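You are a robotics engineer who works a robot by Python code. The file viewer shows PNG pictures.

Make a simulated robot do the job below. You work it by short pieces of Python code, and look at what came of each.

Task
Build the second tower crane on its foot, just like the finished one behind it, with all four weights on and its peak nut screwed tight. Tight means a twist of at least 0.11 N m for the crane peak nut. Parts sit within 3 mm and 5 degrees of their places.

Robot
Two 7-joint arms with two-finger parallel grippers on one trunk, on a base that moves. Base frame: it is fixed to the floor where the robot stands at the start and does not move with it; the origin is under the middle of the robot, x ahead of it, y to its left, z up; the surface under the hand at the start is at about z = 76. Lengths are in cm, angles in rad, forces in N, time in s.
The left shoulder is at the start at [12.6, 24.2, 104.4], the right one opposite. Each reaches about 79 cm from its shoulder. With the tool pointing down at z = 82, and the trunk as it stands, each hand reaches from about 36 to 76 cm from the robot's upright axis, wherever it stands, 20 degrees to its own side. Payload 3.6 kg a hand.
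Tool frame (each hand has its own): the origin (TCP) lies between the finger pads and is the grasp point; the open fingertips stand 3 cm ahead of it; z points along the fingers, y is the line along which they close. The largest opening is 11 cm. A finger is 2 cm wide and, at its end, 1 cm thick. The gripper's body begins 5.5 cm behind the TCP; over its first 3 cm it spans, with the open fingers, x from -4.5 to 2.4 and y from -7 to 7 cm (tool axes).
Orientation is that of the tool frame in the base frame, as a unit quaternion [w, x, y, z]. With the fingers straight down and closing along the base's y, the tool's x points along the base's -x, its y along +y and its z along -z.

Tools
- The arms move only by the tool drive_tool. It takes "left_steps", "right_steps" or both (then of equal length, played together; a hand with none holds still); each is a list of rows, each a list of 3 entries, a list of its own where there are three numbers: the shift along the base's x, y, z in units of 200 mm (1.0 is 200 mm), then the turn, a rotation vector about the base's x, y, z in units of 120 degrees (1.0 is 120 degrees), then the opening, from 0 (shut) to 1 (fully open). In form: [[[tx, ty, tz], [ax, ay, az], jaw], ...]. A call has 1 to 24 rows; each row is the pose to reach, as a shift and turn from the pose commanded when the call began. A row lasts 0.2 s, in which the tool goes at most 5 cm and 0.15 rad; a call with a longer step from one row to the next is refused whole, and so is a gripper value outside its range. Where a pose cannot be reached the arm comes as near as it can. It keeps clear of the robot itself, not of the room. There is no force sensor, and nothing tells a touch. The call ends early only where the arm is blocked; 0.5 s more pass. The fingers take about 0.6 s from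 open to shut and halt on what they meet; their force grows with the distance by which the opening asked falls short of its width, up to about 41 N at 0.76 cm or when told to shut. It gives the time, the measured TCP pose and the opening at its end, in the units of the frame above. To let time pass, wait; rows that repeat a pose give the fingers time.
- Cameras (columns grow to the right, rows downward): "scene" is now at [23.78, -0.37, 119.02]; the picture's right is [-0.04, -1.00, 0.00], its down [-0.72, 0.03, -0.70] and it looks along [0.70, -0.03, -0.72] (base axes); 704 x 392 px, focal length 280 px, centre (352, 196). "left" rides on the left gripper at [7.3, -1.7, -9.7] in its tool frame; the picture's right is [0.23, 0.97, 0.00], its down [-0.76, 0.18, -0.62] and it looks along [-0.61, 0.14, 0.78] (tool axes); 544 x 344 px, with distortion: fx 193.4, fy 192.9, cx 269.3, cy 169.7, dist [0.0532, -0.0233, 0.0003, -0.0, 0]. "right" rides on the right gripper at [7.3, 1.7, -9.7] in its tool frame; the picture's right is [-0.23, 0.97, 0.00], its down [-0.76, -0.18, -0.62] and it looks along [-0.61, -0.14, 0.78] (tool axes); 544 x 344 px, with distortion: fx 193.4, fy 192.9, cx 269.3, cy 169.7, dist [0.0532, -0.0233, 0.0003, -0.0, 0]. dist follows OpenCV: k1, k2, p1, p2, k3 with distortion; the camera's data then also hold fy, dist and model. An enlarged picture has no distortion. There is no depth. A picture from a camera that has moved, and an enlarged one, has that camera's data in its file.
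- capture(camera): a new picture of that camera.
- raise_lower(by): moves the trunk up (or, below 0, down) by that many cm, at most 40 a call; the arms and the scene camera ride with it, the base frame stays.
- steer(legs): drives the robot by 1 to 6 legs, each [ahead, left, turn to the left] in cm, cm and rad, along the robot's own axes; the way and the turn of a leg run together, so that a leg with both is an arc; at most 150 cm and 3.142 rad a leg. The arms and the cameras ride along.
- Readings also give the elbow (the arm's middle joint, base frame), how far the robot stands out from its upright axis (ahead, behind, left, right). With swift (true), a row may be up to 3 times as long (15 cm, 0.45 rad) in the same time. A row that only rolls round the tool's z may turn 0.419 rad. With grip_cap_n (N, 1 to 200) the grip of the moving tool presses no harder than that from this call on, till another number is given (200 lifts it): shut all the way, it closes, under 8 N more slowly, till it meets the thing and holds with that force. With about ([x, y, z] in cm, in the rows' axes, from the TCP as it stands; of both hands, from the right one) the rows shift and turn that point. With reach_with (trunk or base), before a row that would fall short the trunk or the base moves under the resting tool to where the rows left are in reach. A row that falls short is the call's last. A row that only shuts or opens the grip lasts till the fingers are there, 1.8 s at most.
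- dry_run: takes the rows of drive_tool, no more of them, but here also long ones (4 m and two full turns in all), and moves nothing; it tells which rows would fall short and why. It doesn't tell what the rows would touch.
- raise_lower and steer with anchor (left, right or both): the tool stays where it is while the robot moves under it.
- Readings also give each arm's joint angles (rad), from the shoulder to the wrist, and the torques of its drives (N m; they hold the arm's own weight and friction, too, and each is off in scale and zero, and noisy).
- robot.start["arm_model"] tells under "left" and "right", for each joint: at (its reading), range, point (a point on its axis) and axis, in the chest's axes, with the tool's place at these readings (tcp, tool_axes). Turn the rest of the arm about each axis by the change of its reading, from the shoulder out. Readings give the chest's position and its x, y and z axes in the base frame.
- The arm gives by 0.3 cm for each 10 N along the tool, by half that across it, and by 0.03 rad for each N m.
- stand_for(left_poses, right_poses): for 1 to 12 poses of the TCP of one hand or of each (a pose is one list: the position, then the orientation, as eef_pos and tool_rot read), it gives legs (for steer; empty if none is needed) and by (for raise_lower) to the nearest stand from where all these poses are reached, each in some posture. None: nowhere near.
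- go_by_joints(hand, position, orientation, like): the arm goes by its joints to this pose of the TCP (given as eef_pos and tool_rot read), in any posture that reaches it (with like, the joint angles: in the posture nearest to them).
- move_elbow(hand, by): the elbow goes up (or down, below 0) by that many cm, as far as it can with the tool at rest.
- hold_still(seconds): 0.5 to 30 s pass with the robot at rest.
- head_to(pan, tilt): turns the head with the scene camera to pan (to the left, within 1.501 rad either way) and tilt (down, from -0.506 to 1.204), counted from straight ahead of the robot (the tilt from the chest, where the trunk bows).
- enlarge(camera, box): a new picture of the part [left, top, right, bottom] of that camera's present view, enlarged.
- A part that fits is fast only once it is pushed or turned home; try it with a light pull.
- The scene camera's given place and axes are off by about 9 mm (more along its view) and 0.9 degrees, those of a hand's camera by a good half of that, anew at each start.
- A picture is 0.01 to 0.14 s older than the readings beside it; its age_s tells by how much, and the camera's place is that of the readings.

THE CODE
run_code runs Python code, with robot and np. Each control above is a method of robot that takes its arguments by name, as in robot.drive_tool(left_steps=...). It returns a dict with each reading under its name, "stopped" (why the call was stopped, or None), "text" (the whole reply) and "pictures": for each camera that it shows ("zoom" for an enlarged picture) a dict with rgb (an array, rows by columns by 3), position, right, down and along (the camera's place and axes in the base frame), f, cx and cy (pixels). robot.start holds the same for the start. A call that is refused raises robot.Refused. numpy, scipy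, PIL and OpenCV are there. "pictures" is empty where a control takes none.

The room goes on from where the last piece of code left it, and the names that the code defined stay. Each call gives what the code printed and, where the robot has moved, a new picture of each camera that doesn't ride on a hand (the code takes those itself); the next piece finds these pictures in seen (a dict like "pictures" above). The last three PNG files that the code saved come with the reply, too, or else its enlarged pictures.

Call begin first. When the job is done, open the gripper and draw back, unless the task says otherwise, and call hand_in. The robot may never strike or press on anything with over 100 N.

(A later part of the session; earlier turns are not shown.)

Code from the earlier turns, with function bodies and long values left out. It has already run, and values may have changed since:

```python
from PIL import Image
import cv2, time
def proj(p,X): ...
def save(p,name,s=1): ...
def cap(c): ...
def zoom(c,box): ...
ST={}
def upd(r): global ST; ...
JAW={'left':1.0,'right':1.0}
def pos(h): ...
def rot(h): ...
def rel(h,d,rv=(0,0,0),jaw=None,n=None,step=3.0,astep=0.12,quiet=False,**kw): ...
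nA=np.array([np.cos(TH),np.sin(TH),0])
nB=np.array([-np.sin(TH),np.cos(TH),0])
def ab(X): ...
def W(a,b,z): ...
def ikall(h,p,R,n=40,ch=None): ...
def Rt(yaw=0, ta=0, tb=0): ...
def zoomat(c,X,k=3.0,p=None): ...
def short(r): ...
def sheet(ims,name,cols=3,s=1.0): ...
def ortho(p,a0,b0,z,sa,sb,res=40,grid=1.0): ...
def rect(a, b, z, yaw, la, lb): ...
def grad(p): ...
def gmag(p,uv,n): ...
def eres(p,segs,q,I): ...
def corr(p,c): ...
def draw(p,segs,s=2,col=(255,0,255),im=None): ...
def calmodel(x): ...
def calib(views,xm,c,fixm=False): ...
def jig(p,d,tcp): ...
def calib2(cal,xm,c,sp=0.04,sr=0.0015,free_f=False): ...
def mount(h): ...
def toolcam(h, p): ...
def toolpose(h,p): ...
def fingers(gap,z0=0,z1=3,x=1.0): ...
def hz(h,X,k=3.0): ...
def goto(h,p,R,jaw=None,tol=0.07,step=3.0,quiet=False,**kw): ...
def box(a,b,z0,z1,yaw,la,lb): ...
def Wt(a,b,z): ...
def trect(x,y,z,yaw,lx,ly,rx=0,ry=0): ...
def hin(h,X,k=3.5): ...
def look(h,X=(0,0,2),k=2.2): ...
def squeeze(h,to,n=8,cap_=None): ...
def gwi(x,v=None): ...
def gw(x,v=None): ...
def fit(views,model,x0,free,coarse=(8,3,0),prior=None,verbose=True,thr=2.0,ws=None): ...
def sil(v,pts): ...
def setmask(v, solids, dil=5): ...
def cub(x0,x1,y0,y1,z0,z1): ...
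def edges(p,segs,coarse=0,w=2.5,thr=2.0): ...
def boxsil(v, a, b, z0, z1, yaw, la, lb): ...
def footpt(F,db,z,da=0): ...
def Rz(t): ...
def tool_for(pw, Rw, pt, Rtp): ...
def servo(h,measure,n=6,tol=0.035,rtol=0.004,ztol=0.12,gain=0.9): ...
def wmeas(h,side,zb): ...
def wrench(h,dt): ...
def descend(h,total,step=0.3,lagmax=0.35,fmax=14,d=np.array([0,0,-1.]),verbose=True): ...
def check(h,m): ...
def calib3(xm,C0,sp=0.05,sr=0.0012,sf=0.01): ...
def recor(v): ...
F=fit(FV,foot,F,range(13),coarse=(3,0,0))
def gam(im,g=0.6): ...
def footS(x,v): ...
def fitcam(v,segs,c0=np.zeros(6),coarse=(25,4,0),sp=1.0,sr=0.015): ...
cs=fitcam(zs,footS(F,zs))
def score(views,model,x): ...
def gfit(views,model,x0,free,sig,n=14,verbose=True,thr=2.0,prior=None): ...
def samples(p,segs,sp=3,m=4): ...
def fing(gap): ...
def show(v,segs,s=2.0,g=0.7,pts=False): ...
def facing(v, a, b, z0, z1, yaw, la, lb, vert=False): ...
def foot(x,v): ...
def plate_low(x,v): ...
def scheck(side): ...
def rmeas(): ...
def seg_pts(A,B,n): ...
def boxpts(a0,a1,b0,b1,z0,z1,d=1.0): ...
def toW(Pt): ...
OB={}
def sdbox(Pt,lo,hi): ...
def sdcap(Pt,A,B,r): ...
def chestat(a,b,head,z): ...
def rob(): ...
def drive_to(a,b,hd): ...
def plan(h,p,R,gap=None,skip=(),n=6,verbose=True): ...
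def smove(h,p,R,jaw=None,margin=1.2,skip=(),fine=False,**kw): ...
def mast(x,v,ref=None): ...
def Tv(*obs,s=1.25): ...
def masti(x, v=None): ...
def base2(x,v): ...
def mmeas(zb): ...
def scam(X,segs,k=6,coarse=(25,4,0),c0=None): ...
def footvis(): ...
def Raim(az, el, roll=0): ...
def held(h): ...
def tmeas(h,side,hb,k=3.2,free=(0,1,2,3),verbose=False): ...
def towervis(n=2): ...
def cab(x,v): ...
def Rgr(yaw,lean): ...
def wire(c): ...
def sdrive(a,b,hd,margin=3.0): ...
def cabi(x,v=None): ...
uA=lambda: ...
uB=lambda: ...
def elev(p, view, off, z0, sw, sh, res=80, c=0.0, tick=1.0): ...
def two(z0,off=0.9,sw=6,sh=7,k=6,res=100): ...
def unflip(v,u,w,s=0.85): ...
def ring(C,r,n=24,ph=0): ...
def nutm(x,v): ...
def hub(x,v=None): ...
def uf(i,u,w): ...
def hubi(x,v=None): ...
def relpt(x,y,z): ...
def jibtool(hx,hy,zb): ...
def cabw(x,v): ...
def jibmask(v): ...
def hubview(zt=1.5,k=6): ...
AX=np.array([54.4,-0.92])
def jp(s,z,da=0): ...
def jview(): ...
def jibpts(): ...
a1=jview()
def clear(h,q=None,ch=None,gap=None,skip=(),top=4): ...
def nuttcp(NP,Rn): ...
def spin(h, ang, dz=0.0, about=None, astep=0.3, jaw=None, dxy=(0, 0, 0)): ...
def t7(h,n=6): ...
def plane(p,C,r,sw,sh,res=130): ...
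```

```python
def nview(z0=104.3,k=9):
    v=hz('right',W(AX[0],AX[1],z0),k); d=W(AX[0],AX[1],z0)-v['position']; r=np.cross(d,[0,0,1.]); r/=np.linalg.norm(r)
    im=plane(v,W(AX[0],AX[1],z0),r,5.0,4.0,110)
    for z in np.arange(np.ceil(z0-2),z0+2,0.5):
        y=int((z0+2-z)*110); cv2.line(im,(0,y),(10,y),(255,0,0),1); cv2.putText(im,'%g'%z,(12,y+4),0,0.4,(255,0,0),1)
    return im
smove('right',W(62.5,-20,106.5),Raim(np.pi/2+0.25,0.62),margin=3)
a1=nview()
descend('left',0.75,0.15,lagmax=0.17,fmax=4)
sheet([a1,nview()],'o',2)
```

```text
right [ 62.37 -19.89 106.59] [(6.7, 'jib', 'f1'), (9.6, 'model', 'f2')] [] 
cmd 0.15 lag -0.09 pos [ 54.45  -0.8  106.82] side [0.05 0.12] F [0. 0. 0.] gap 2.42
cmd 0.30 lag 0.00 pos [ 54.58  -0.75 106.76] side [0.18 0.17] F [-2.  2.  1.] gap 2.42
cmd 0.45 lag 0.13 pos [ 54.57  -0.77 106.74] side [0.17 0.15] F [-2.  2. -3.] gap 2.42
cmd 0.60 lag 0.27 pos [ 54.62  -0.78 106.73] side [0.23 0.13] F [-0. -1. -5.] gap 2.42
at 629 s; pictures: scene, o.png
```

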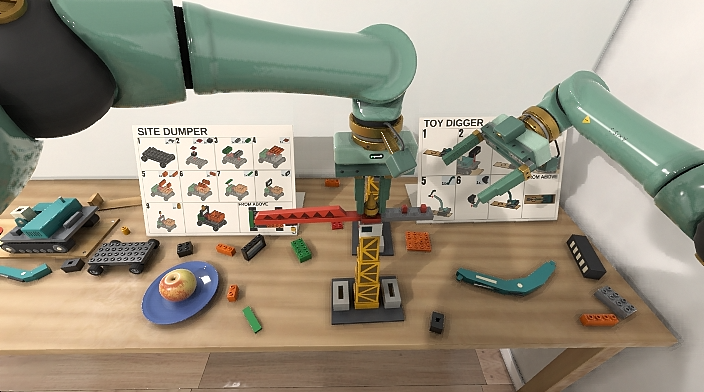

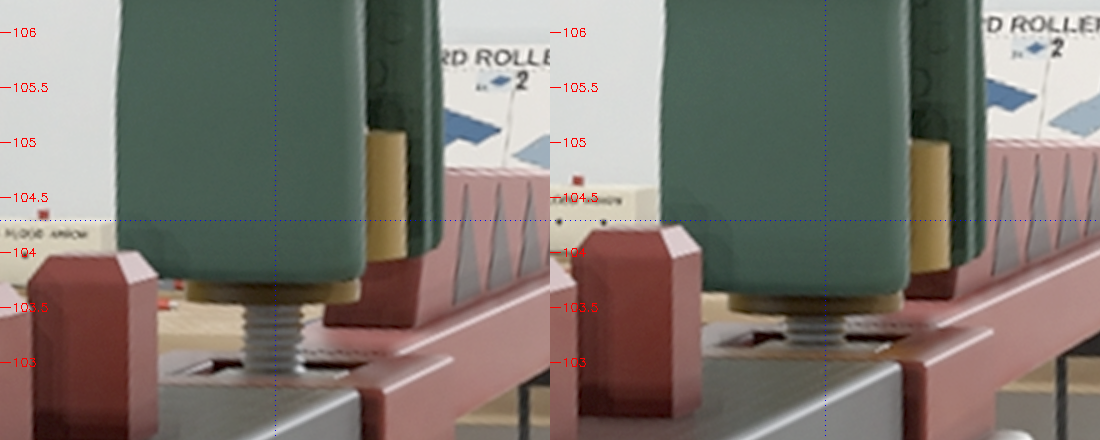

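```python
rel('left',[0,0,0.15],n=2)
rel('left',[0,0,0],n=3,jaw=0.0,grip_cap_n=7)
def turn(h,ang,dz=0.0,ecc=0.0,astep=0.25,n=None):
    n=n or max(1,int(np.ceil(abs(ang)/astep)))
    rows=[[[0,0,dz*(i+1)/n/20],[0,0,ang*(i+1)/n/np.radians(120)],float(JAW[h])] for i in range(n)]
    ab_=rot(h)[:,0]*ecc
    r=upd(robot.drive_tool(**{h+'_steps':rows},**({'about':[float(a) for a in ab_]} if ecc else {})))
    if short(r) or r['stopped']: print('!!',short(r),r['stopped'])
    return r
def redpix():
    p=cap('scene'); z=zoom('scene',JBOX); im=z['rgb'].astype(int); m=(im[...,0]>150)&(im[...,0]>im[...,1]*1.9)&(im[...,0]>im[...,2]*1.9)
    return z,m
sc=corr(cap('scene'),cs); u,v_=proj(sc,jp(17,103))[0]; JBOX=[int(u-35),int(v_-20),int(u+35),int(v_+19)]
def tipshift():
    z=zoom('scene',JBOX); g=cv2.cvtColor(z['rgb'],cv2.COLOR_RGB2GRAY).astype(np.float32)
    im=z['rgb'].astype(np.float32); m=np.clip((im[...,0]-1.6*np.maximum(im[...,1],im[...,2]))/30,0,1); 
    return z,m
z0_,m0_=tipshift()
def jibmove():
    z,m=tipshift(); (dx,dy),_=cv2.phaseCorrelate(m0_,m); return round(dx/58,2),round(dy/58,2)
for i in range(4):
    turn('left',-0.4,-0.008,ecc=0.17); T_=t7('left',3)[:,6]
    print(ab(pos('left')),np.round(rot('left')[:,2],3),'q7',ST['left_joint angles'][6],'T',T_.mean().round(3),'gap',ST['left_finger_gap'],'jib',jibmove())
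    if abs(T_.mean())>0.08: break
sheet([nview(),z0_['rgb']],'o',2)
```

```text
left pos [ 51.07 -19.21 106.8 ] z [-0.002  0.002 -1.   ] y [0.283 0.959 0.002] gap 2.42 t 629.8 stop None
left pos [ 51.03 -19.2  106.8 ] z [-0.001  0.004 -1.   ] y [0.283 0.959 0.004] gap 2.45 t 630.6 stop None
[ 54.44  -0.89 106.72] [-0.001  0.003 -1.   ] q7 1.325 T -0.027 gap 2.45 jib (-0.01, -0.0)
[ 54.51  -1.   106.83] [ 0.002  0.003 -1.   ] q7 0.991 T -0.007 gap 2.45 jib (-0.0, -0.0)
[ 54.32  -0.85 106.87] [ 0.003  0.    -1.   ] q7 0.651 T 0.027 gap 2.45 jib (-0.0, -0.0)
[ 54.32  -1.2  106.66] [ 0.002  0.001 -1.   ] q7 0.307 T -0.02 gap 2.45 jib (0.0, -0.0)
at 638 s; pictures: scene, o.png
```

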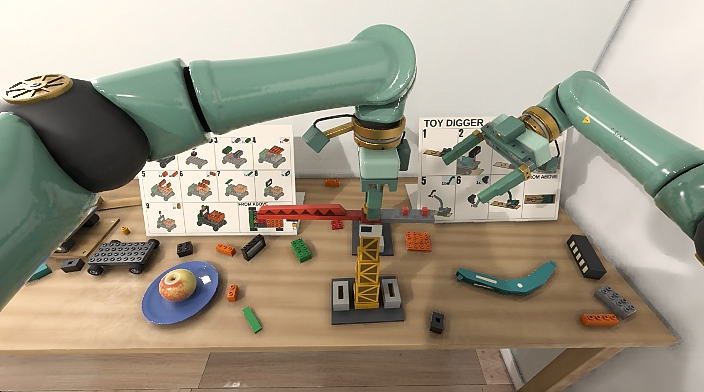

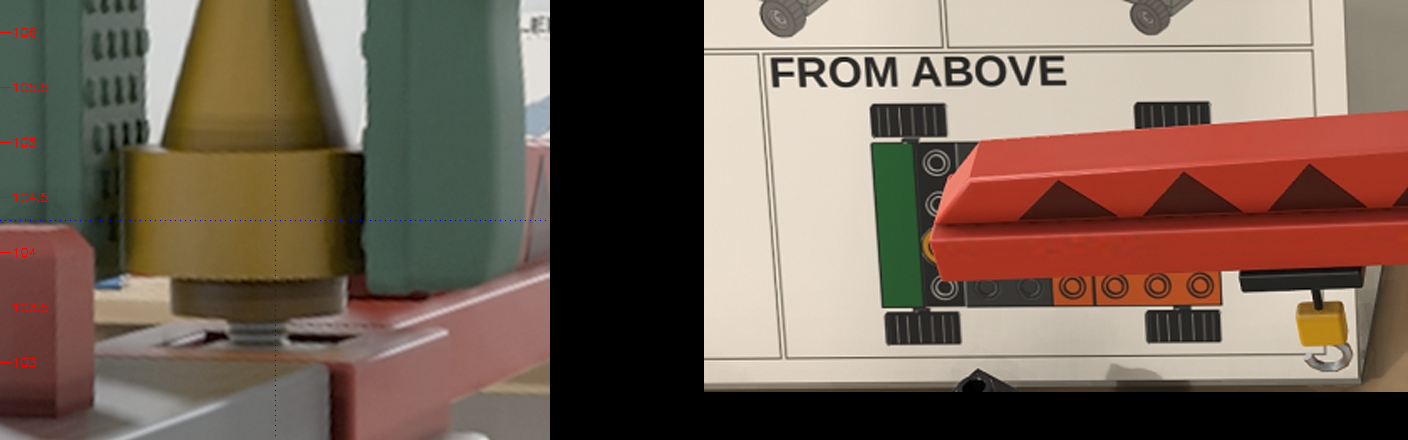

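```python
def tipy(m):
    cols=np.where(m.sum(0)>8)[0]; c0=cols[0]; sub=m[:,c0+20:c0+120]; ys=np.arange(m.shape[0])[:,None]
    return c0,float((sub*ys).sum()/sub.sum())
def jibmove():
    z,m=tipshift(); a=tipy(m); b=tipy(m0_); return round((a[0]-b[0])/58,2),round((a[1]-b[1])/58,2)
def stroke(qend=-2.7,step=0.5,ecc=0.0,pitch=0.12,tmax=0.07):
    while ST['left_joint angles'][6]>qend+0.15:
        a=min(step,ST['left_joint angles'][6]-qend); turn('left',-a,-pitch*a/6.283,ecc=ecc); T_=t7('left',3)[:,6]
        if abs(T_.mean())>tmax*0.7: T_=t7('left',10)[:,6]
        print(ab(pos('left')),np.round(rot('left')[:,2],3),'q7',ST['left_joint angles'][6],'T',T_.mean().round(3),'gap',ST['left_finger_gap'],'jib',jibmove())
        if abs(T_.mean())>tmax: return True
    return False
print(jibmove()); tight=stroke(ecc=0.17)
sheet([nview(),tipshift()[0]['rgb']],'o',2)
```

```text
(np.float64(0.38), -0.54)
[ 54.29  -1.12 106.69] [ 0.004  0.001 -1.   ] q7 -0.129 T -0.013 gap 2.45 jib (np.float64(0.41), -0.55)
[ 54.28  -1.09 106.76] [ 0.002  0.    -1.   ] q7 -0.559 T -0.02 gap 2.45 jib (np.float64(0.43), -0.56)
[ 54.11  -0.91 106.77] [ 0.002 -0.    -1.   ] q7 -0.993 T -0.037 gap 2.45 jib (np.float64(0.43), -0.56)
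[ 54.12  -0.91 106.74] [ 0.004 -0.001 -1.   ] q7 -1.417 T -0.037 gap 2.45 jib (np.float64(0.43), -0.57)
[ 54.16  -0.77 106.74] [ 0.002 -0.001 -1.   ] q7 -1.89 T -0.014 gap 2.45 jib (np.float64(0.43), -0.6)
[ 54.3   -0.72 106.66] [ 0.003 -0.003 -1.   ] q7 -2.388 T -0.003 gap 2.45 jib (np.float64(0.47), -0.56)
[ 54.33  -0.69 106.65] [ 0.004 -0.002 -1.   ] q7 -2.649 T -0.003 gap 2.45 jib (np.float64(0.47), -0.55)
at 655 s; pictures: scene, o.png
```

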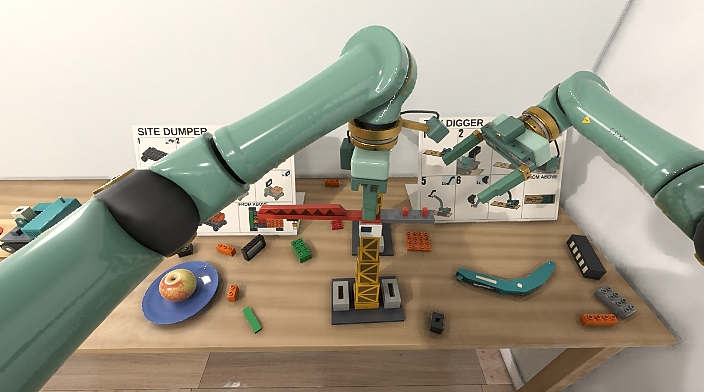

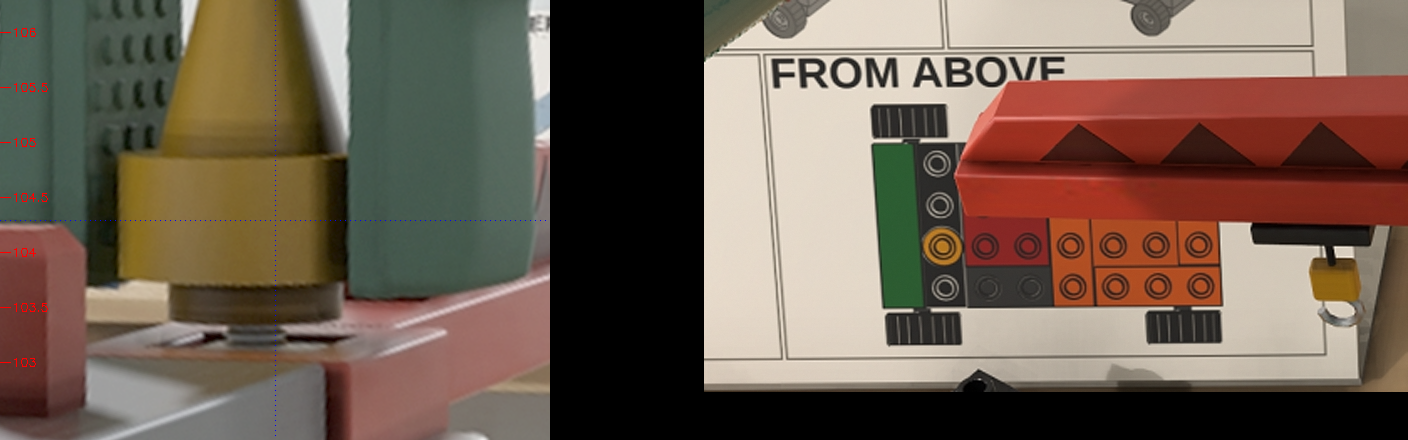

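```python
x_=rot('left')[:,0]
rel('left',[0,0,0.1],n=2)
rel('left',[0,0,0],n=3,jaw=3.4/11)
rel('left',0.17*x_+[0,0,0.12],n=2)
def yawof(h): y=rot(h)[:,1]; return np.arctan2(-(y@nA),y@nB)
turn('left',2.5,astep=0.35); print(ab(pos('left')),yawof('left'),ST['left_joint angles'])
turn('left',0.06-yawof('left'),astep=0.35); print(ab(pos('left')),yawof('left'),ST['left_joint angles'])
zs=corr(zoomat('scene',W(AX[0],AX[1],105),7,corr(cap('scene'),cs)),cs)
sheet([nview(104.5,8),elev(zs,'front',0,104.5,6,4,110)],'o',2)
```

```text
left pos [ 50.91 -19.02 106.65] z [ 0.004 -0.002 -1.   ] y [-0.88   0.476 -0.004] gap 2.45 t 655.7 stop None
left pos [ 50.89 -19.13 106.57] z [ 0.001 -0.002 -1.   ] y [-0.88   0.476 -0.002] gap 3.44 t 656.6 stop None
left pos [ 50.78 -19.24 106.85] z [ 0.004 -0.002 -1.   ] y [-0.88   0.476 -0.004] gap 3.44 t 657.3 stop None
[ 54.34  -0.94 106.88] -2.348839271936794 [1.892, 0.061, -1.625, 1.26, 2.381, -1.936, -0.525]
[ 54.42  -0.9  106.82] 0.05809660470581708 [2.108, 0.014, -1.958, 1.255, 2.566, -1.63, 1.655]
at 661 s; pictures: scene, o.png
```

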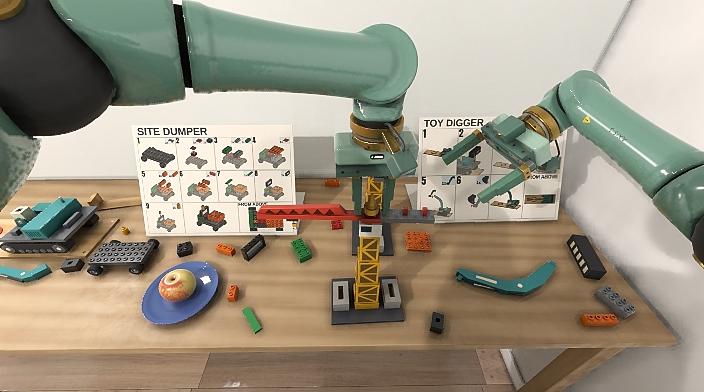

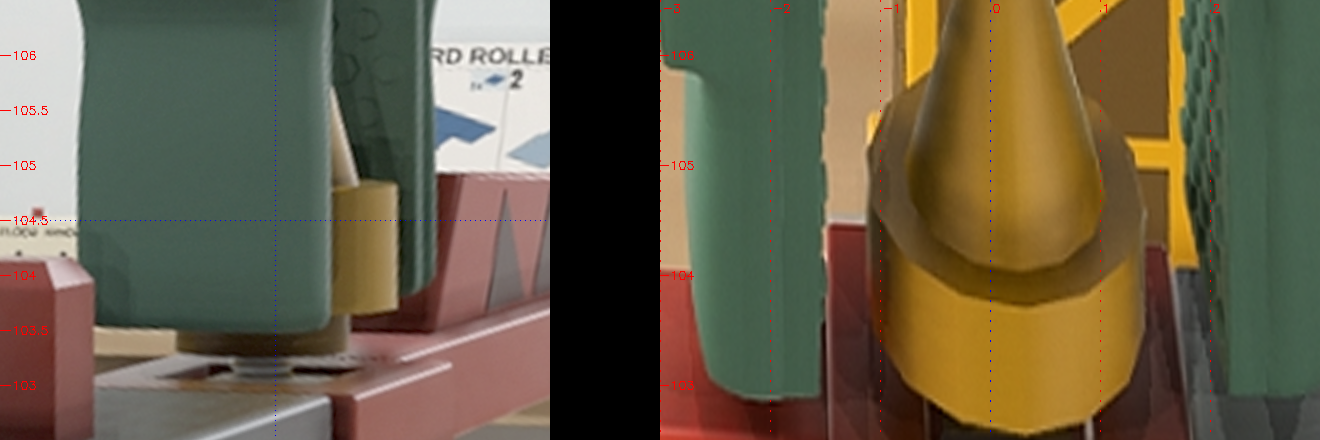

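```python
rel('left',-0.07*uA()+0.07*uB()+[0,0,0.03],n=2)
def rewind(q=2.75):
    for i in range(3):
        a=q-ST['left_joint angles'][6]
        if a<0.15: break
        turn('left',a,astep=0.35)
    print('rewound',ab(pos('left')),ST['left_joint angles'])
rewind()
rel('left',[0,0,0],n=3,jaw=0.0,grip_cap_n=7)
tight=stroke(step=0.6,pitch=0.1)
sheet([nview(),tipshift()[0]['rgb']],'o',2)
```

```text
left pos [ 50.65 -19.17 106.72] z [-0.004  0.001 -1.   ] y [ 0.285  0.959 -0.001] gap 3.44 t 661.7 stop None
rewound [ 54.08  -0.82 106.86] [2.173, -0.014, -2.058, 1.258, 2.642, -1.548, 2.681]
left pos [ 50.68 -19.25 106.83] z [-0.003  0.001 -1.   ] y [-0.719  0.695  0.003] gap 2.37 t 664.5 stop None
[ 54.26  -0.78 106.74] [ 0.  0. -1.] q7 2.182 T 0.013 gap 2.37 jib (np.float64(0.36), -0.56)
[ 54.24  -0.77 106.73] [-0.004  0.003 -1.   ] q7 1.677 T 0.0 gap 2.34 jib (np.float64(0.38), -0.58)
[ 54.25  -0.82 106.74] [-0.003  0.004 -1.   ] q7 1.161 T 0.047 gap 2.34 jib (np.float64(0.47), -0.59)
[ 54.26  -0.78 106.72] [ 0.004  0.004 -1.   ] q7 0.644 T 0.03 gap 2.34 jib (np.float64(0.43), -0.58)
[ 54.25  -0.8  106.71] [ 0.009  0.005 -1.   ] q7 0.124 T 0.007 gap 2.34 jib (np.float64(0.41), -0.57)
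[ 54.24  -0.9  106.71] [ 0.006  0.001 -1.   ] q7 -0.398 T 0.033 gap 2.34 jib (np.float64(0.41), -0.57)
[ 54.24  -0.9  106.7 ] [ 0.008 -0.003 -1.   ] q7 -0.901 T 0.007 gap 2.34 jib (np.float64(0.5), -0.43)
[ 54.25  -0.9  106.68] [ 0.004 -0.002 -1.   ] q7 -1.515 T 0.0 gap 2.35 jib (np.float64(0.41), -0.49)
[ 54.33  -0.9  106.66] [ 0.001 -0.001 -1.   ] q7 -2.084 T 0.01 gap 2.35 jib (np.float64(0.43), -0.52)
[ 54.13  -0.99 106.63] [ 0.001 -0.002 -1.   ] q7 -2.611 T 0.027 gap 2.35 jib (np.float64(0.4), -0.55)
at 685 s; pictures: scene, o.png
```

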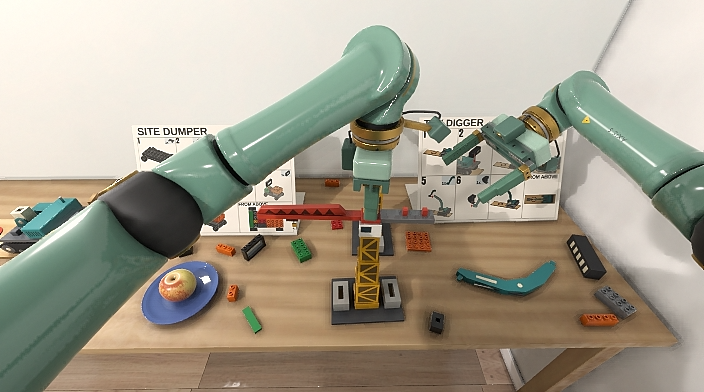

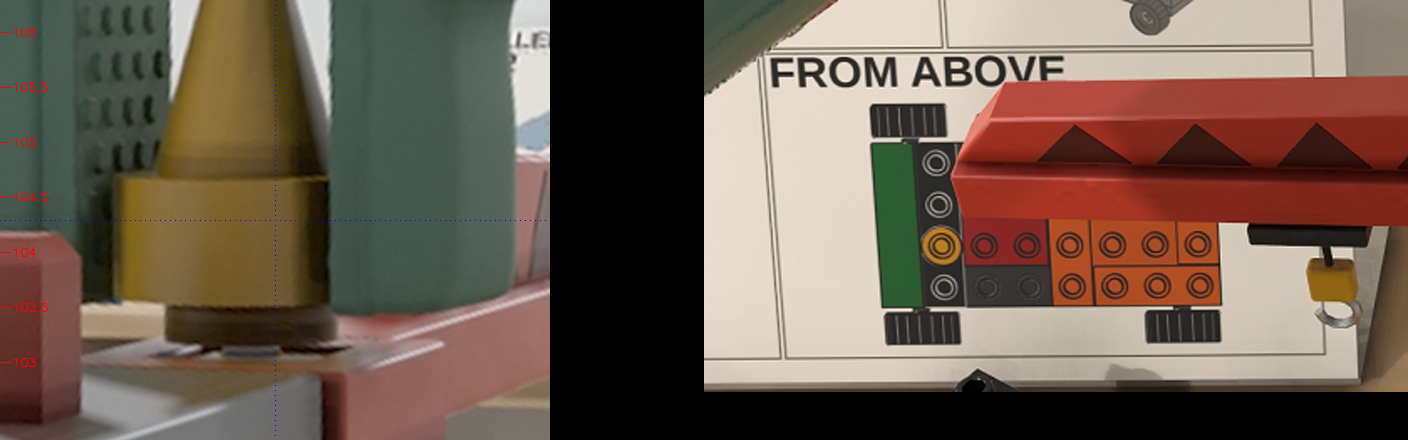

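```python
def regrip(cap_=7,q=2.75):
    rel('left',[0,0,0],n=3,jaw=3.4/11)
    turn('left',2.6,astep=0.35); rewind(q)
    rel('left',[0,0,0],n=3,jaw=0.0,grip_cap_n=cap_)
regrip()
LOG=[]
def fine(step=0.25,qend=-2.7,tmax=0.06,base=0.005,jmax=0.85):
    while ST['left_joint angles'][6]>qend+0.1:
        turn('left',-step,-0.1*step/6.283); T_=t7('left',4)[:,6]-base
        if abs(T_.mean())>tmax*0.7: T_=t7('left',14)[:,6]-base
        j=jibmove(); LOG.append((ST['left_joint angles'][6],T_.mean()))
        print('q7 %.2f T %.3f gap %.2f jib %.2f %.2f z %.2f'%(ST['left_joint angles'][6],T_.mean(),ST['left_finger_gap'],j[0],j[1],pos('left')[2]))
        if abs(T_.mean())>tmax or abs(j[1])>jmax or j[0]>0.75: return True
    return False
tight=fine()
sheet([nview(),tipshift()[0]['rgb']],'o',2)
```

```text
left pos [ 50.71 -19.08 106.52] z [ 0.001 -0.002 -1.   ] y [-0.887  0.461 -0.002] gap 3.45 t 685.5 stop None
rewound [ 54.11  -0.83 106.71] [2.206, -0.028, -2.114, 1.269, 2.679, -1.499, 2.707]
left pos [ 50.62 -19.12 106.76] z [-0.004 -0.002 -1.   ] y [-0.765  0.644  0.002] gap 2.37 t 692.8 stop None
q7 2.50 T 0.005 gap 2.37 jib 0.41 -0.59 z 106.68
q7 2.29 T 0.012 gap 2.37 jib 0.43 -0.60 z 106.67
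q7 2.09 T 0.020 gap 2.37 jib 0.41 -0.58 z 106.66
q7 1.88 T 0.000 gap 2.37 jib 0.38 -0.58 z 106.59
q7 1.67 T -0.018 gap 2.37 jib 0.43 -0.60 z 106.58
q7 1.45 T -0.005 gap 2.37 jib 0.41 -0.60 z 106.66
q7 1.25 T 0.018 gap 2.37 jib 0.41 -0.59 z 106.61
q7 1.03 T -0.002 gap 2.37 jib 0.41 -0.58 z 106.61
q7 0.81 T 0.010 gap 2.37 jib 0.41 -0.59 z 106.60
q7 0.59 T -0.002 gap 2.37 jib 0.43 -0.60 z 106.61
q7 0.38 T 0.002 gap 2.37 jib 0.43 -0.59 z 106.66
q7 0.16 T -0.022 gap 2.37 jib 0.36 -0.62 z 106.69
q7 -0.06 T -0.017 gap 2.37 jib 0.40 -0.63 z 106.62
q7 -0.27 T -0.030 gap 2.37 jib 0.38 -0.65 z 106.66
q7 -0.48 T 0.000 gap 2.37 jib 0.36 -0.64 z 106.61
q7 -0.70 T 0.033 gap 2.37 jib 0.31 -0.63 z 106.65
q7 -0.92 T -0.013 gap 2.37 jib 0.36 -0.60 z 106.63
q7 -1.13 T -0.017 gap 2.37 jib 0.28 -0.60 z 106.67
q7 -1.37 T 0.008 gap 2.37 jib 0.33 -0.57 z 106.63
q7 -1.63 T 0.007 gap 2.37 jib 0.36 -0.54 z 106.67
q7 -1.87 T -0.022 gap 2.37 jib 0.36 -0.49 z 106.60
q7 -2.12 T -0.002 gap 2.37 jib 0.33 -0.53 z 106.63
q7 -2.37 T -0.023 gap 2.37 jib 0.33 -0.49 z 106.65
q7 -2.58 T -0.005 gap 2.36 jib 0.33 -0.44 z 106.59
q7 -2.78 T -0.022 gap 2.36 jib 0.33 -0.46 z 106.61
at 746 s; pictures: scene, o.png
```

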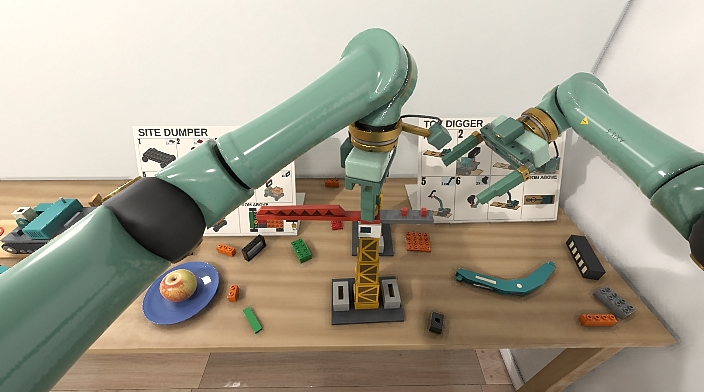

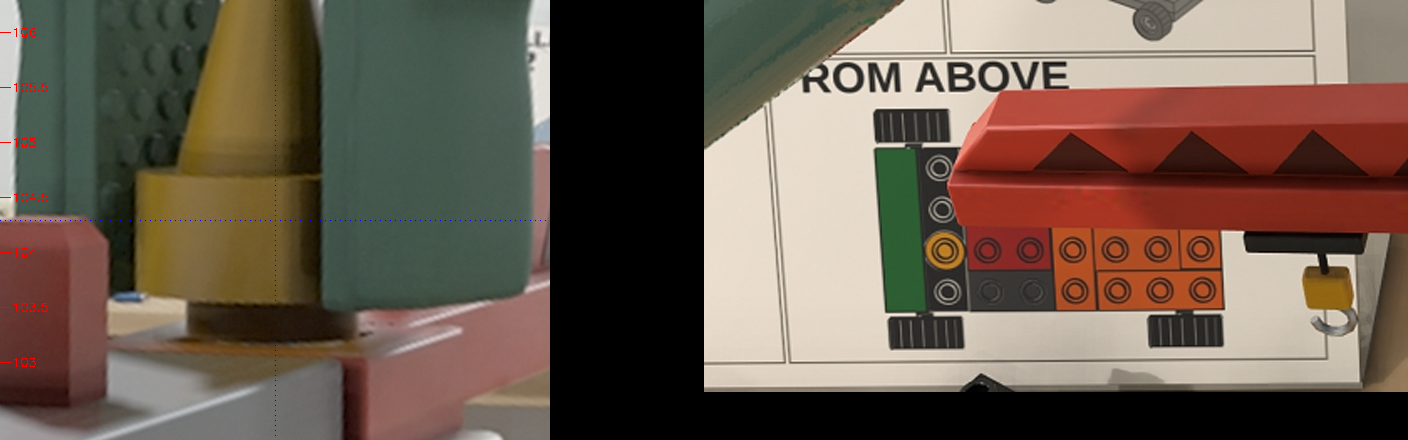

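```python
rel('left',[0,0,0],n=3,jaw=3.4/11)
turn('left',2.6,astep=0.35); rewind(2.2)
Rh=Raim(np.pi/2+F[2],0.5)
tip=jp(-9.0,102.75,-0.05); tg=tip-Rh[:,2]*3
smove('right',tg-Rh[:,2]*6,Rh,jaw=0.5,margin=3)
smove('right',tg-Rh[:,2]*3.5,Rh,margin=0.3,fine=True,step=1.5,skip=('jib',))
v=hz('right',jp(-8,103),2.5)
zs=corr(zoomat('scene',jp(-7,103),4,corr(cap('scene'),cs)),cs)
sheet([show(v,np.concatenate([rect(*ab(jp(-6.15,103.1)),F[2],2.1,9.1)]),1.25,g=1)[::-1,::-1],zs['rgb']],'o',2)
```

```text
left pos [ 50.81 -19.1  106.88] z [-0.003 -0.004 -1.   ] y [-0.787  0.616 -0.   ] gap 3.35 t 746.7 stop None
rewound [ 54.26  -0.87 106.67] [2.128, 0.007, -1.993, 1.258, 2.592, -1.602, 2.192]
right [ 55.51 -17.8  107.16] [(4.0, 'jib', 'f2'), (9.5, 'model', 'f2')] [] 
right [ 55.24 -15.64 105.88] [(8.0, 'model', 'f2'), (9.6, 'tower', 'f2')] []
at 757 s; pictures: scene, o.png
```

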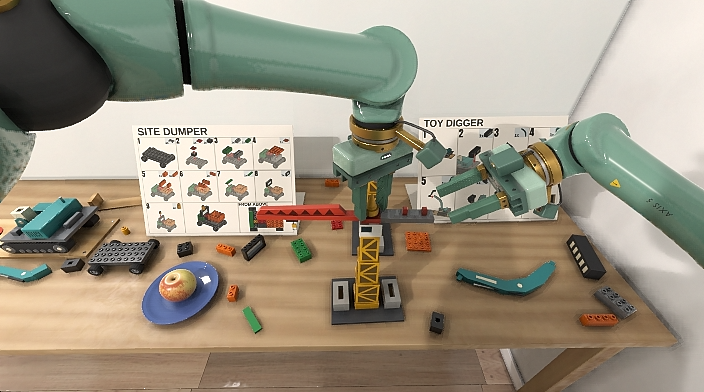

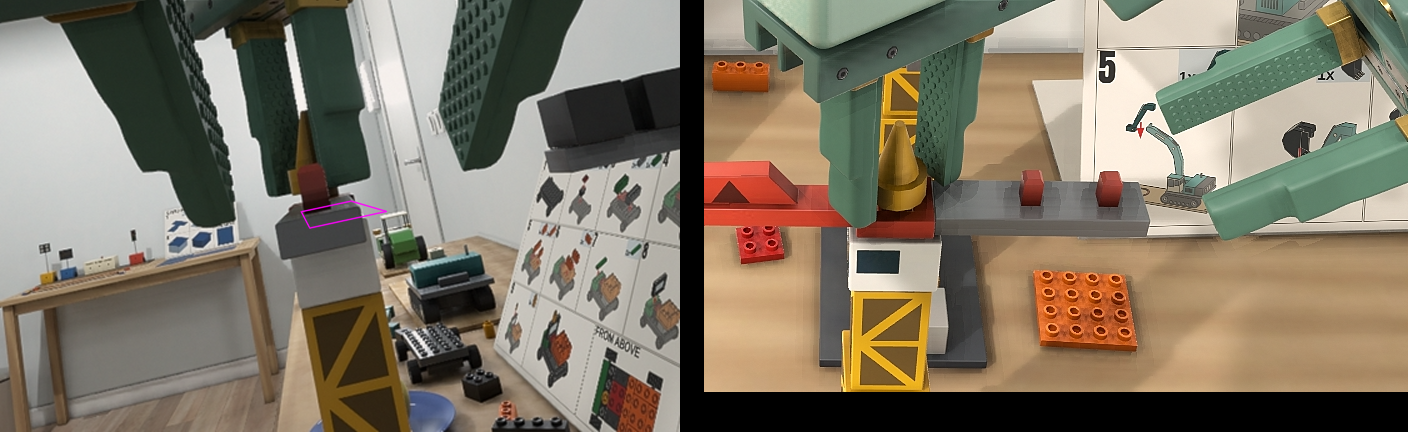

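```python
smove('right',tg,Rh,fine=True,step=1.0,skip=('jib',))
squeeze('right',2.5,8,8); rel('right',[0,0,0],n=3,jaw=0.0,grip_cap_n=8)
print('jib',jibmove())
base=t7('left',25)[:,6]; print('idle',base.mean().round(3),base.std().round(3)); b0=base.mean()
rel('left',[0,0,0],n=3,jaw=0.0,grip_cap_n=10)
def tighten(step=0.1,tmax=0.07,nmax=14):
    for i in range(nmax):
        turn('left',-step,-0.1*step/6.283); T_=t7('left',6)[:,6]-b0
        if abs(T_.mean())>0.04: T_=t7('left',20)[:,6]-b0
        j=jibmove(); print('q7 %.2f T %.3f gap %.2f jib %.2f %.2f z %.2f'%(ST['left_joint angles'][6],T_.mean(),ST['left_finger_gap'],j[0],j[1],pos('left')[2]),np.round(T_.std(),3))
        if abs(T_.mean())>tmax or abs(j[1])>0.6: return True
tighten()
zs=corr(zoomat('scene',jp(-4,103),4,corr(cap('scene'),cs)),cs); save(zs,'o',1.3)
```

```text
right [ 55.06 -12.55 104.24] [(5.9, 'model', 'f2'), (6.2, 'tower', 'f2')] [] 
right pos [ 47.58 -30.43 104.24] z [ 0.24   0.844 -0.479] y [-0.962  0.274  0.002] gap 2.5 t 763.0 stop None
right pos [ 47.62 -30.29 104.28] z [ 0.244  0.844 -0.478] y [-0.961  0.278  0.001] gap 2.35 t 764.2 stop None
jib (np.float64(0.0), -0.07)
idle 0.005 0.024
left pos [ 50.7  -19.16 106.69] z [-0.002  0.002 -1.   ] y [-0.271  0.962  0.002] gap 2.27 t 778.0 stop None
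q7 2.12 T -0.020 gap 2.27 jib -0.02 -0.02 z 106.68 0.029
q7 2.03 T 0.023 gap 2.27 jib 0.00 -0.08 z 106.68 0.024
q7 1.94 T -0.022 gap 2.27 jib 0.03 -0.12 z 106.68 0.027
q7 1.86 T -0.005 gap 2.27 jib 0.03 -0.13 z 106.68 0.027
q7 1.78 T 0.010 gap 2.27 jib 0.00 -0.02 z 106.68 0.032
q7 1.70 T -0.000 gap 2.27 jib 0.03 -0.11 z 106.68 0.03
q7 1.61 T -0.004 gap 2.27 jib 0.03 -0.12 z 106.68 0.02
q7 1.52 T -0.027 gap 2.27 jib 0.03 -0.14 z 106.68 0.03
q7 1.44 T -0.017 gap 2.27 jib 0.05 -0.16 z 106.65 0.039
q7 1.35 T -0.007 gap 2.27 jib 0.03 -0.16 z 106.66 0.054
q7 1.27 T -0.024 gap 2.27 jib 0.03 -0.08 z 106.64 0.03
q7 1.19 T -0.025 gap 2.27 jib 0.03 -0.06 z 106.57 0.027
q7 1.10 T -0.027 gap 2.27 jib 0.07 -0.05 z 106.57 0.027
q7 1.02 T -0.014 gap 2.27 jib 0.03 -0.01 z 106.66 0.026
at 861 s; pictures: scene, o.png
```

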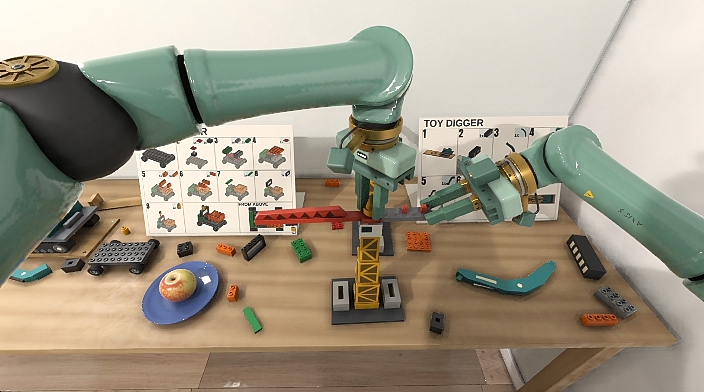

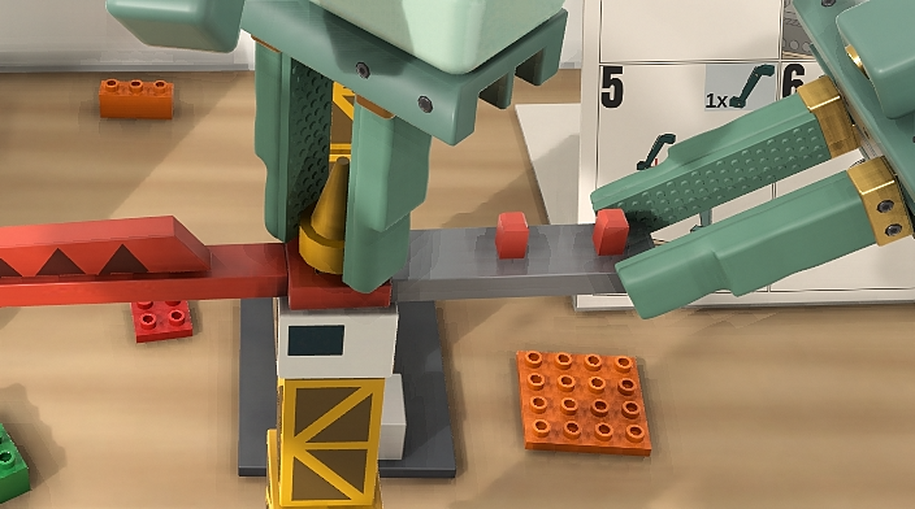

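```python
def tighten(step=0.1,tmax=0.07,nmax=14,qend=-2.2):
    for i in range(nmax):
        if ST['left_joint angles'][6]<qend: return False
        turn('left',-step,-0.1*step/6.283); T_=t7('left',6)[:,6]-b0
        if abs(T_.mean())>0.055: T_=t7('left',20)[:,6]-b0
        j=jibmove(); print('q7 %.2f T %.3f gap %.2f jib %.2f %.2f z %.2f'%(ST['left_joint angles'][6],T_.mean(),ST['left_finger_gap'],j[0],j[1],pos('left')[2]),len(T_))
        if abs(T_.mean())>tmax or abs(j[1])>0.6: return True
tighten(0.15,0.07,24)
zs=corr(zoomat('scene',jp(-2,103),6,corr(cap('scene'),cs)),cs); save(zs,'o',1.3)
```

```text
q7 0.89 T -0.030 gap 2.27 jib 0.09 0.01 z 106.68 20
q7 0.76 T -0.042 gap 2.27 jib 0.10 0.08 z 106.67 20
q7 0.63 T -0.039 gap 2.27 jib 0.03 0.14 z 106.67 20
q7 0.50 T -0.038 gap 2.27 jib 0.02 0.16 z 106.62 20
q7 0.37 T -0.046 gap 2.27 jib 0.00 0.16 z 106.64 20
q7 0.24 T -0.023 gap 2.27 jib 0.00 0.22 z 106.63 20
q7 0.11 T -0.031 gap 2.27 jib 0.00 0.25 z 106.63 20
q7 -0.02 T -0.039 gap 2.27 jib -0.02 0.28 z 106.52 20
q7 -0.15 T -0.047 gap 2.27 jib 0.02 0.33 z 106.50 20
q7 -0.28 T -0.051 gap 2.27 jib -0.02 0.35 z 106.49 20
q7 -0.41 T -0.145 gap 2.34 jib -0.02 0.25 z 106.47 20
at 1002 s; pictures: scene, o.png
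```

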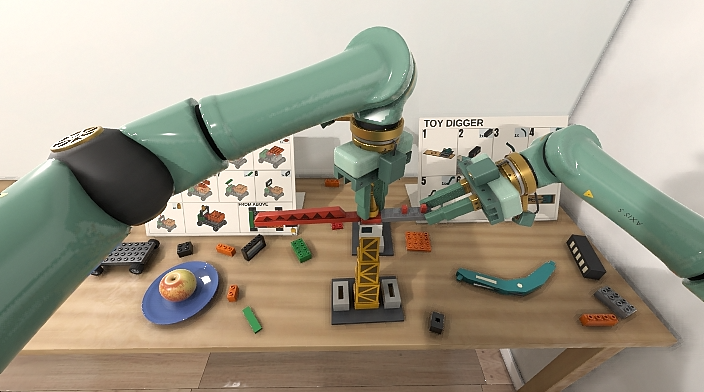

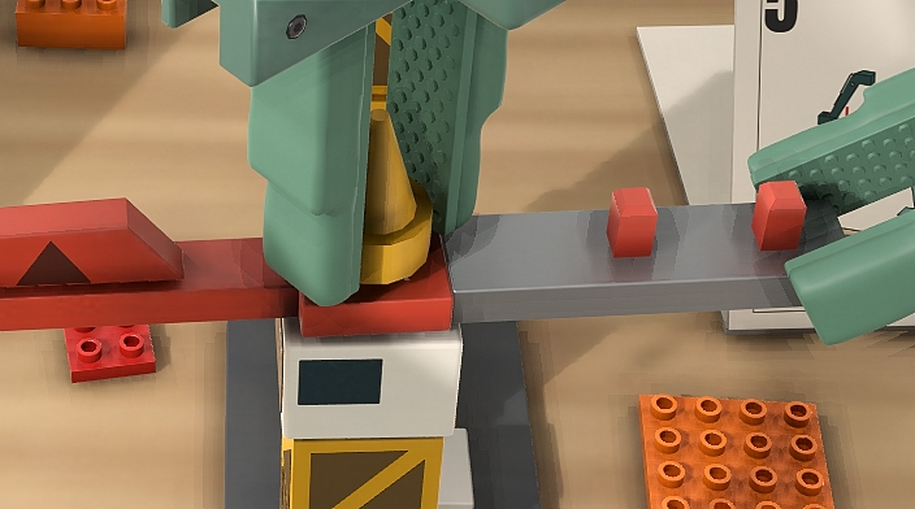

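```python
rel('left',[0,0,0],n=3,jaw=0.0,grip_cap_n=15)
T_=t7('left',20)[:,6]-b0; print('T',T_.mean().round(3),ST['left_finger_gap'])
if abs(T_.mean())<0.18: tighten(0.025,0.18,8)
zs=corr(zoomat('scene',jp(0,103),6,corr(cap('scene'),cs)),cs); save(zs,'o',1.3)
print(ST['right_joint torques'],ST['left_joint torques'])
```

```text
left pos [ 50.74 -19.17 106.48] z [ 0.008  0.001 -1.   ] y [ 0.365 -0.931  0.001] gap 2.34 t 1003.0 stop None
T -0.11 2.34
q7 -0.43 T -0.206 gap 2.35 jib -0.03 0.18 z 106.50 20
[15.98, 1.78, 7.05, 1.55, 0.6, 0.56, 0.01] [16.2, -1.29, 7.35, 1.28, 0.37, 0.05, -0.2]
at 1025 s; pictures: scene, o.png
```

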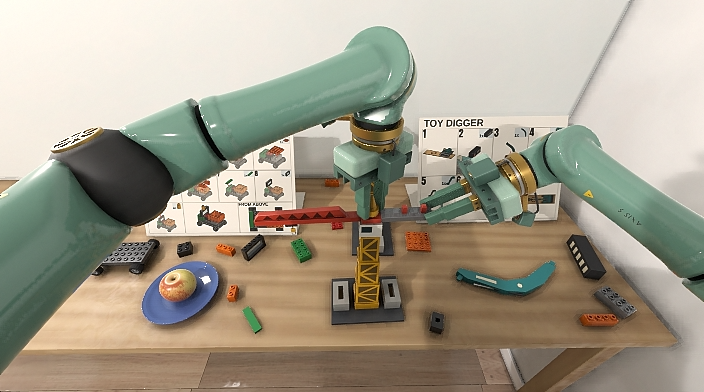

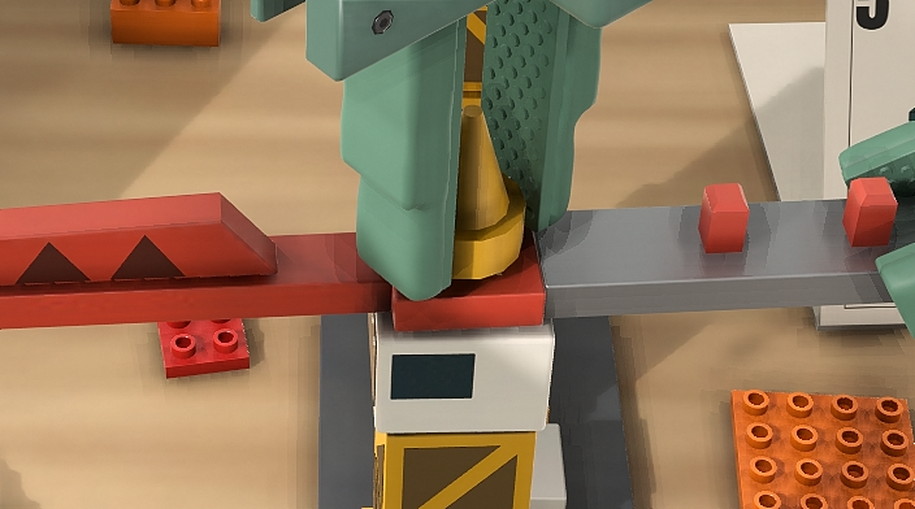

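```python
rel('left',[0,0,0],n=3,jaw=3.8/11)
print('idle after',(t7('left',10)[:,6]-b0).mean().round(3))
rel('left',[0,0,8],step=1.5)
print(jibmove())
JAW['right']=2.2/11; squeeze('right',4.5,6); print(jibmove())
rel('right',-Rh[:,2]*6,step=1.5)
OB['tower']=toW(np.vstack([boxpts(52,56.6,-3.3,1.3,76,102.3),boxpts(53.1,55.7,-2.2,0.4,102,107.3)]))
smove('left',W(52,10,118),Rt(-0.9))
smove('left',W(48,26,115),Rt(-0.6),jaw=0.45)
smove('right',W(62.5,-20,106.5),Raim(np.pi/2+0.25,0.62),jaw=1.0,margin=3)
a1=nview(104.5,8)
v=hz('right',W(74,-4,104),8); d=W(74,-4,104)-v['position']; r_=np.cross(d,[0,0,1.]); r_/=np.linalg.norm(r_)
sheet([a1,plane(v,W(74,-3.9,104.5),r_,5,4,110)],'o',2); Image.fromarray(jview()).save('a.png')
```

```text
left pos [ 50.67 -19.19 106.7 ] z [ 0.002  0.002 -1.   ] y [ 0.335 -0.942 -0.002] gap 3.81 t 1026.5 stop None
idle after -0.015
left pos [ 50.78 -19.17 114.78] z [ 0.003  0.005 -1.   ] y [ 0.337 -0.941 -0.003] gap 3.81 t 1032.8 stop None
(np.float64(-0.03), 0.17)
right pos [ 47.57 -30.48 104.2 ] z [ 0.241  0.845 -0.477] y [-0.961  0.275  0.001] gap 4.48 t 1034.7 stop None
(np.float64(-0.03), 0.2)
right pos [ 46.12 -35.5  107.  ] z [ 0.241  0.845 -0.477] y [-0.961  0.275  0.001] gap 4.48 t 1035.9 stop None
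left [ 51.94  10.03 117.87] [(9.8, 'jib', 'f1'), (10.5, 'tower', 'f2')] [] 
left [ 47.94  25.88 114.88] [(10.2, 'jib', 'f2'), (22.8, 'tower', 'body')] [] 
right [ 62.39 -20.08 106.41] [(6.8, 'jib', 'f1'), (9.7, 'model', 'f2')] []
at 1042 s; pictures: scene, o.png, a.png
```

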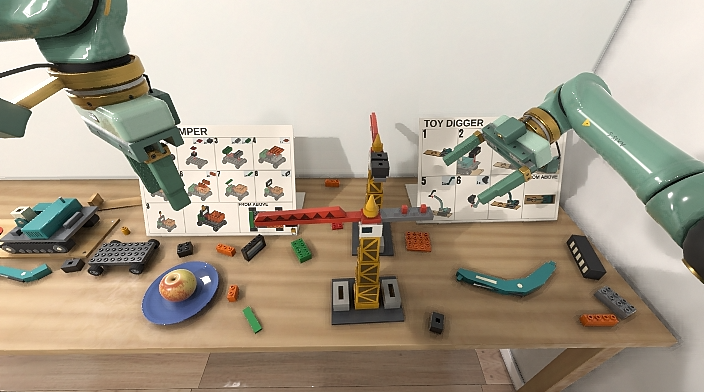

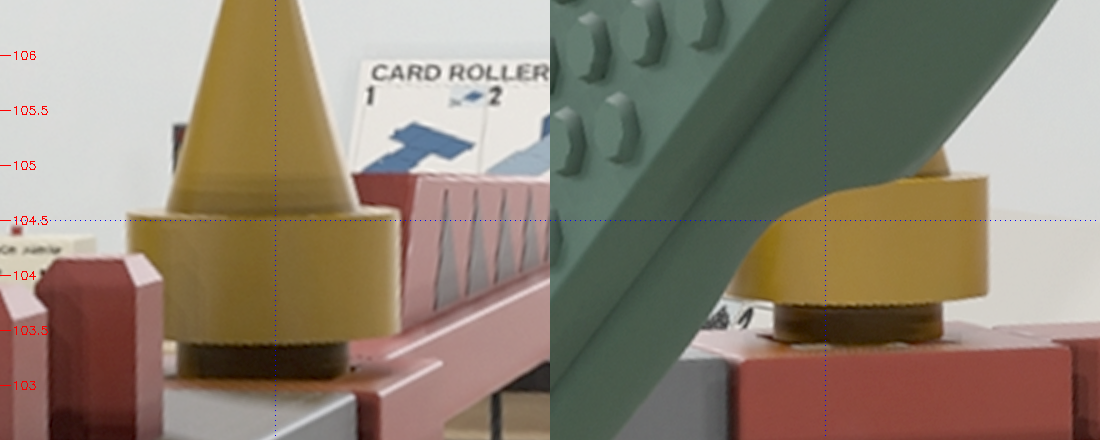

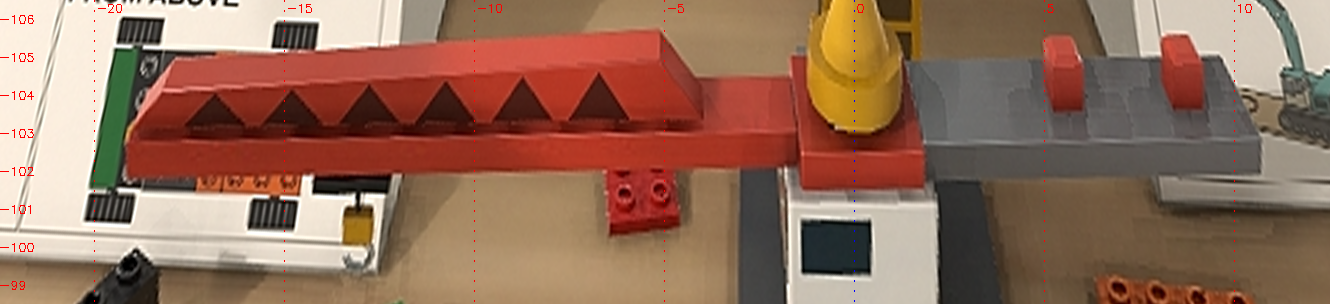

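```python
smove('right',W(52,-22,108),Raim(np.pi/2,1.1),jaw=0.5,margin=3)
smove('right',W(48,-23,100),Rt(np.pi/2-0.2),margin=3)
smove('right',W(47,-22,88),Rt(np.pi/2-0.2),margin=3)
smove('right',W(47.3,-17,86),Rt(np.pi/2-0.2),margin=2.5)
v=hz('right',W(47.5,-15.5,78),3.5)
Image.fromarray(ortho(v,47.5,-15.5,78.2,7,7,80,0.5)).save('o.png')
```

```text
right [ 51.96 -22.03 107.99] [(7.8, 'rightwall', ''), (8.1, 'jib', 'f2')] [] 
right [ 48.15 -22.98  99.96] [(7.6, 'jib', 'body'), (8.6, 'rightwall', '')] [] 
right [ 46.77 -22.04  87.96] [(6.7, 'jib', 'wrist'), (9.4, 'rightwall', '')] [] 
right [ 47.42 -16.98  86.16] [(2.6, 'jib', 'wrist'), (8.7, 'tower', 'wrist')] []
at 1047 s; pictures: scene, o.png
```

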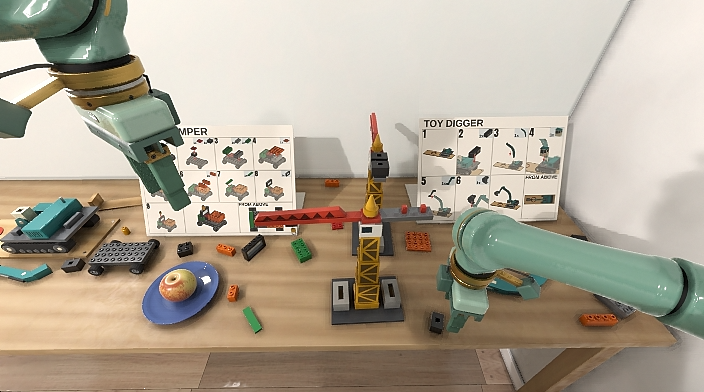

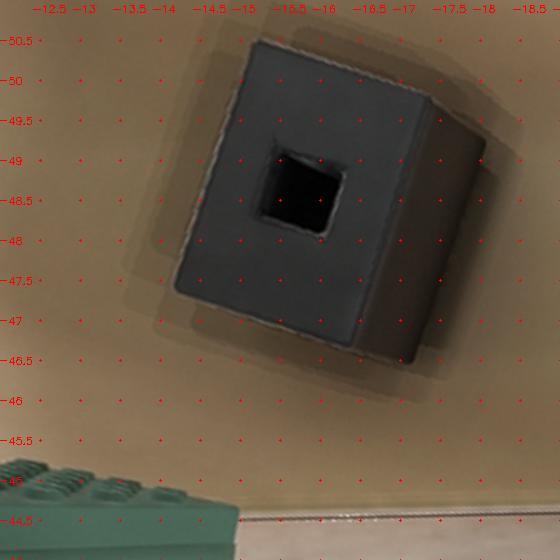

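```python
def cw(x,v=None): return np.concatenate([rect(x[0],x[1],x[2],x[3],3.26,2.3),rect(x[0],x[1],x[2],x[3],0.88,0.88)])
K1=fit([v],cw,[48.58,-15.78,78.2,-0.31],[0,1,3],coarse=(2,1,0),thr=1.0)
Rk=Rgr(np.pi/2+K1[3],-0.15)
tcp=W(K1[0]-0.1,K1[1],76.55)-Rk[:,2]*3.0
out=Rk[:,0]*[1,1,0]; out/=np.linalg.norm(out)
smove('right',tcp+out*3+[0,0,5],Rk,margin=2.5)
smove('right',tcp+out*1.0+[0,0,2.6],Rk,margin=2.5,fine=True,step=1.5)
v=hz('right',W(*K1[:3]),3.5); k=fit([v],cw,K1,[0,1,3],coarse=(4,1,0),thr=1.0); a1=show(v,cw(k),1.25)
assert np.linalg.norm(k[:2]-K1[:2])<0.3
smove('right',tcp,Rk,margin=2.5,fine=True,step=1.0)
squeeze('right',3.8,5,25); squeeze('right',2.85,6); GP=(pos('right'),rot('right'))
assert 3.1<ST['right_finger_gap']<3.4
smove('right',tcp+out*1.0+[0,0,1.5],Rk,margin=2.5,step=0.8)
smove('right',tcp+out*7+[0,0,4],Rk,margin=2.5,step=2)
vi=hin('right',[0,0,2],4)
sheet([a1,gam(cv2.resize(vi['rgb'],None,fx=1.25,fy=1.25))],'o',2)
```

```text
fit [ 48.587 -15.746  78.2    -0.306] n 148 med 0.56
right [ 47.47 -18.99  84.48] [(6.2, 'jib', 'wrist'), (10.3, 'rightwall', '')] [] 
right [ 48.02 -17.17  82.15] [(4.6, 'jib', 'wrist'), (10.7, 'tower', 'body')] [] 
fit [ 48.487 -15.661  78.2    -0.306] n 172 med 0.51
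right [ 48.31 -16.25  79.49] [(4.5, 'jib', 'wrist'), (9.8, 'tower', 'body')] [] 
right pos [ 39.97 -31.62  79.56] z [ 0.099  0.111 -0.989] y [-0.796  0.606 -0.011] gap 3.83 t 1053.2 stop None
right pos [ 39.98 -31.63  79.6 ] z [ 0.098  0.113 -0.989] y [-0.796  0.606 -0.009] gap 3.34 t 1054.6 stop None
right [ 48.12 -17.09  81.03] [(4.8, 'jib', 'wrist'), (10.7, 'tower', 'body')] [] 
right [ 46.25 -22.81  83.52] [(7.9, 'rightwall', ''), (10.2, 'jib', 'wrist')] []
at 1057 s; pictures: scene, o.png
```

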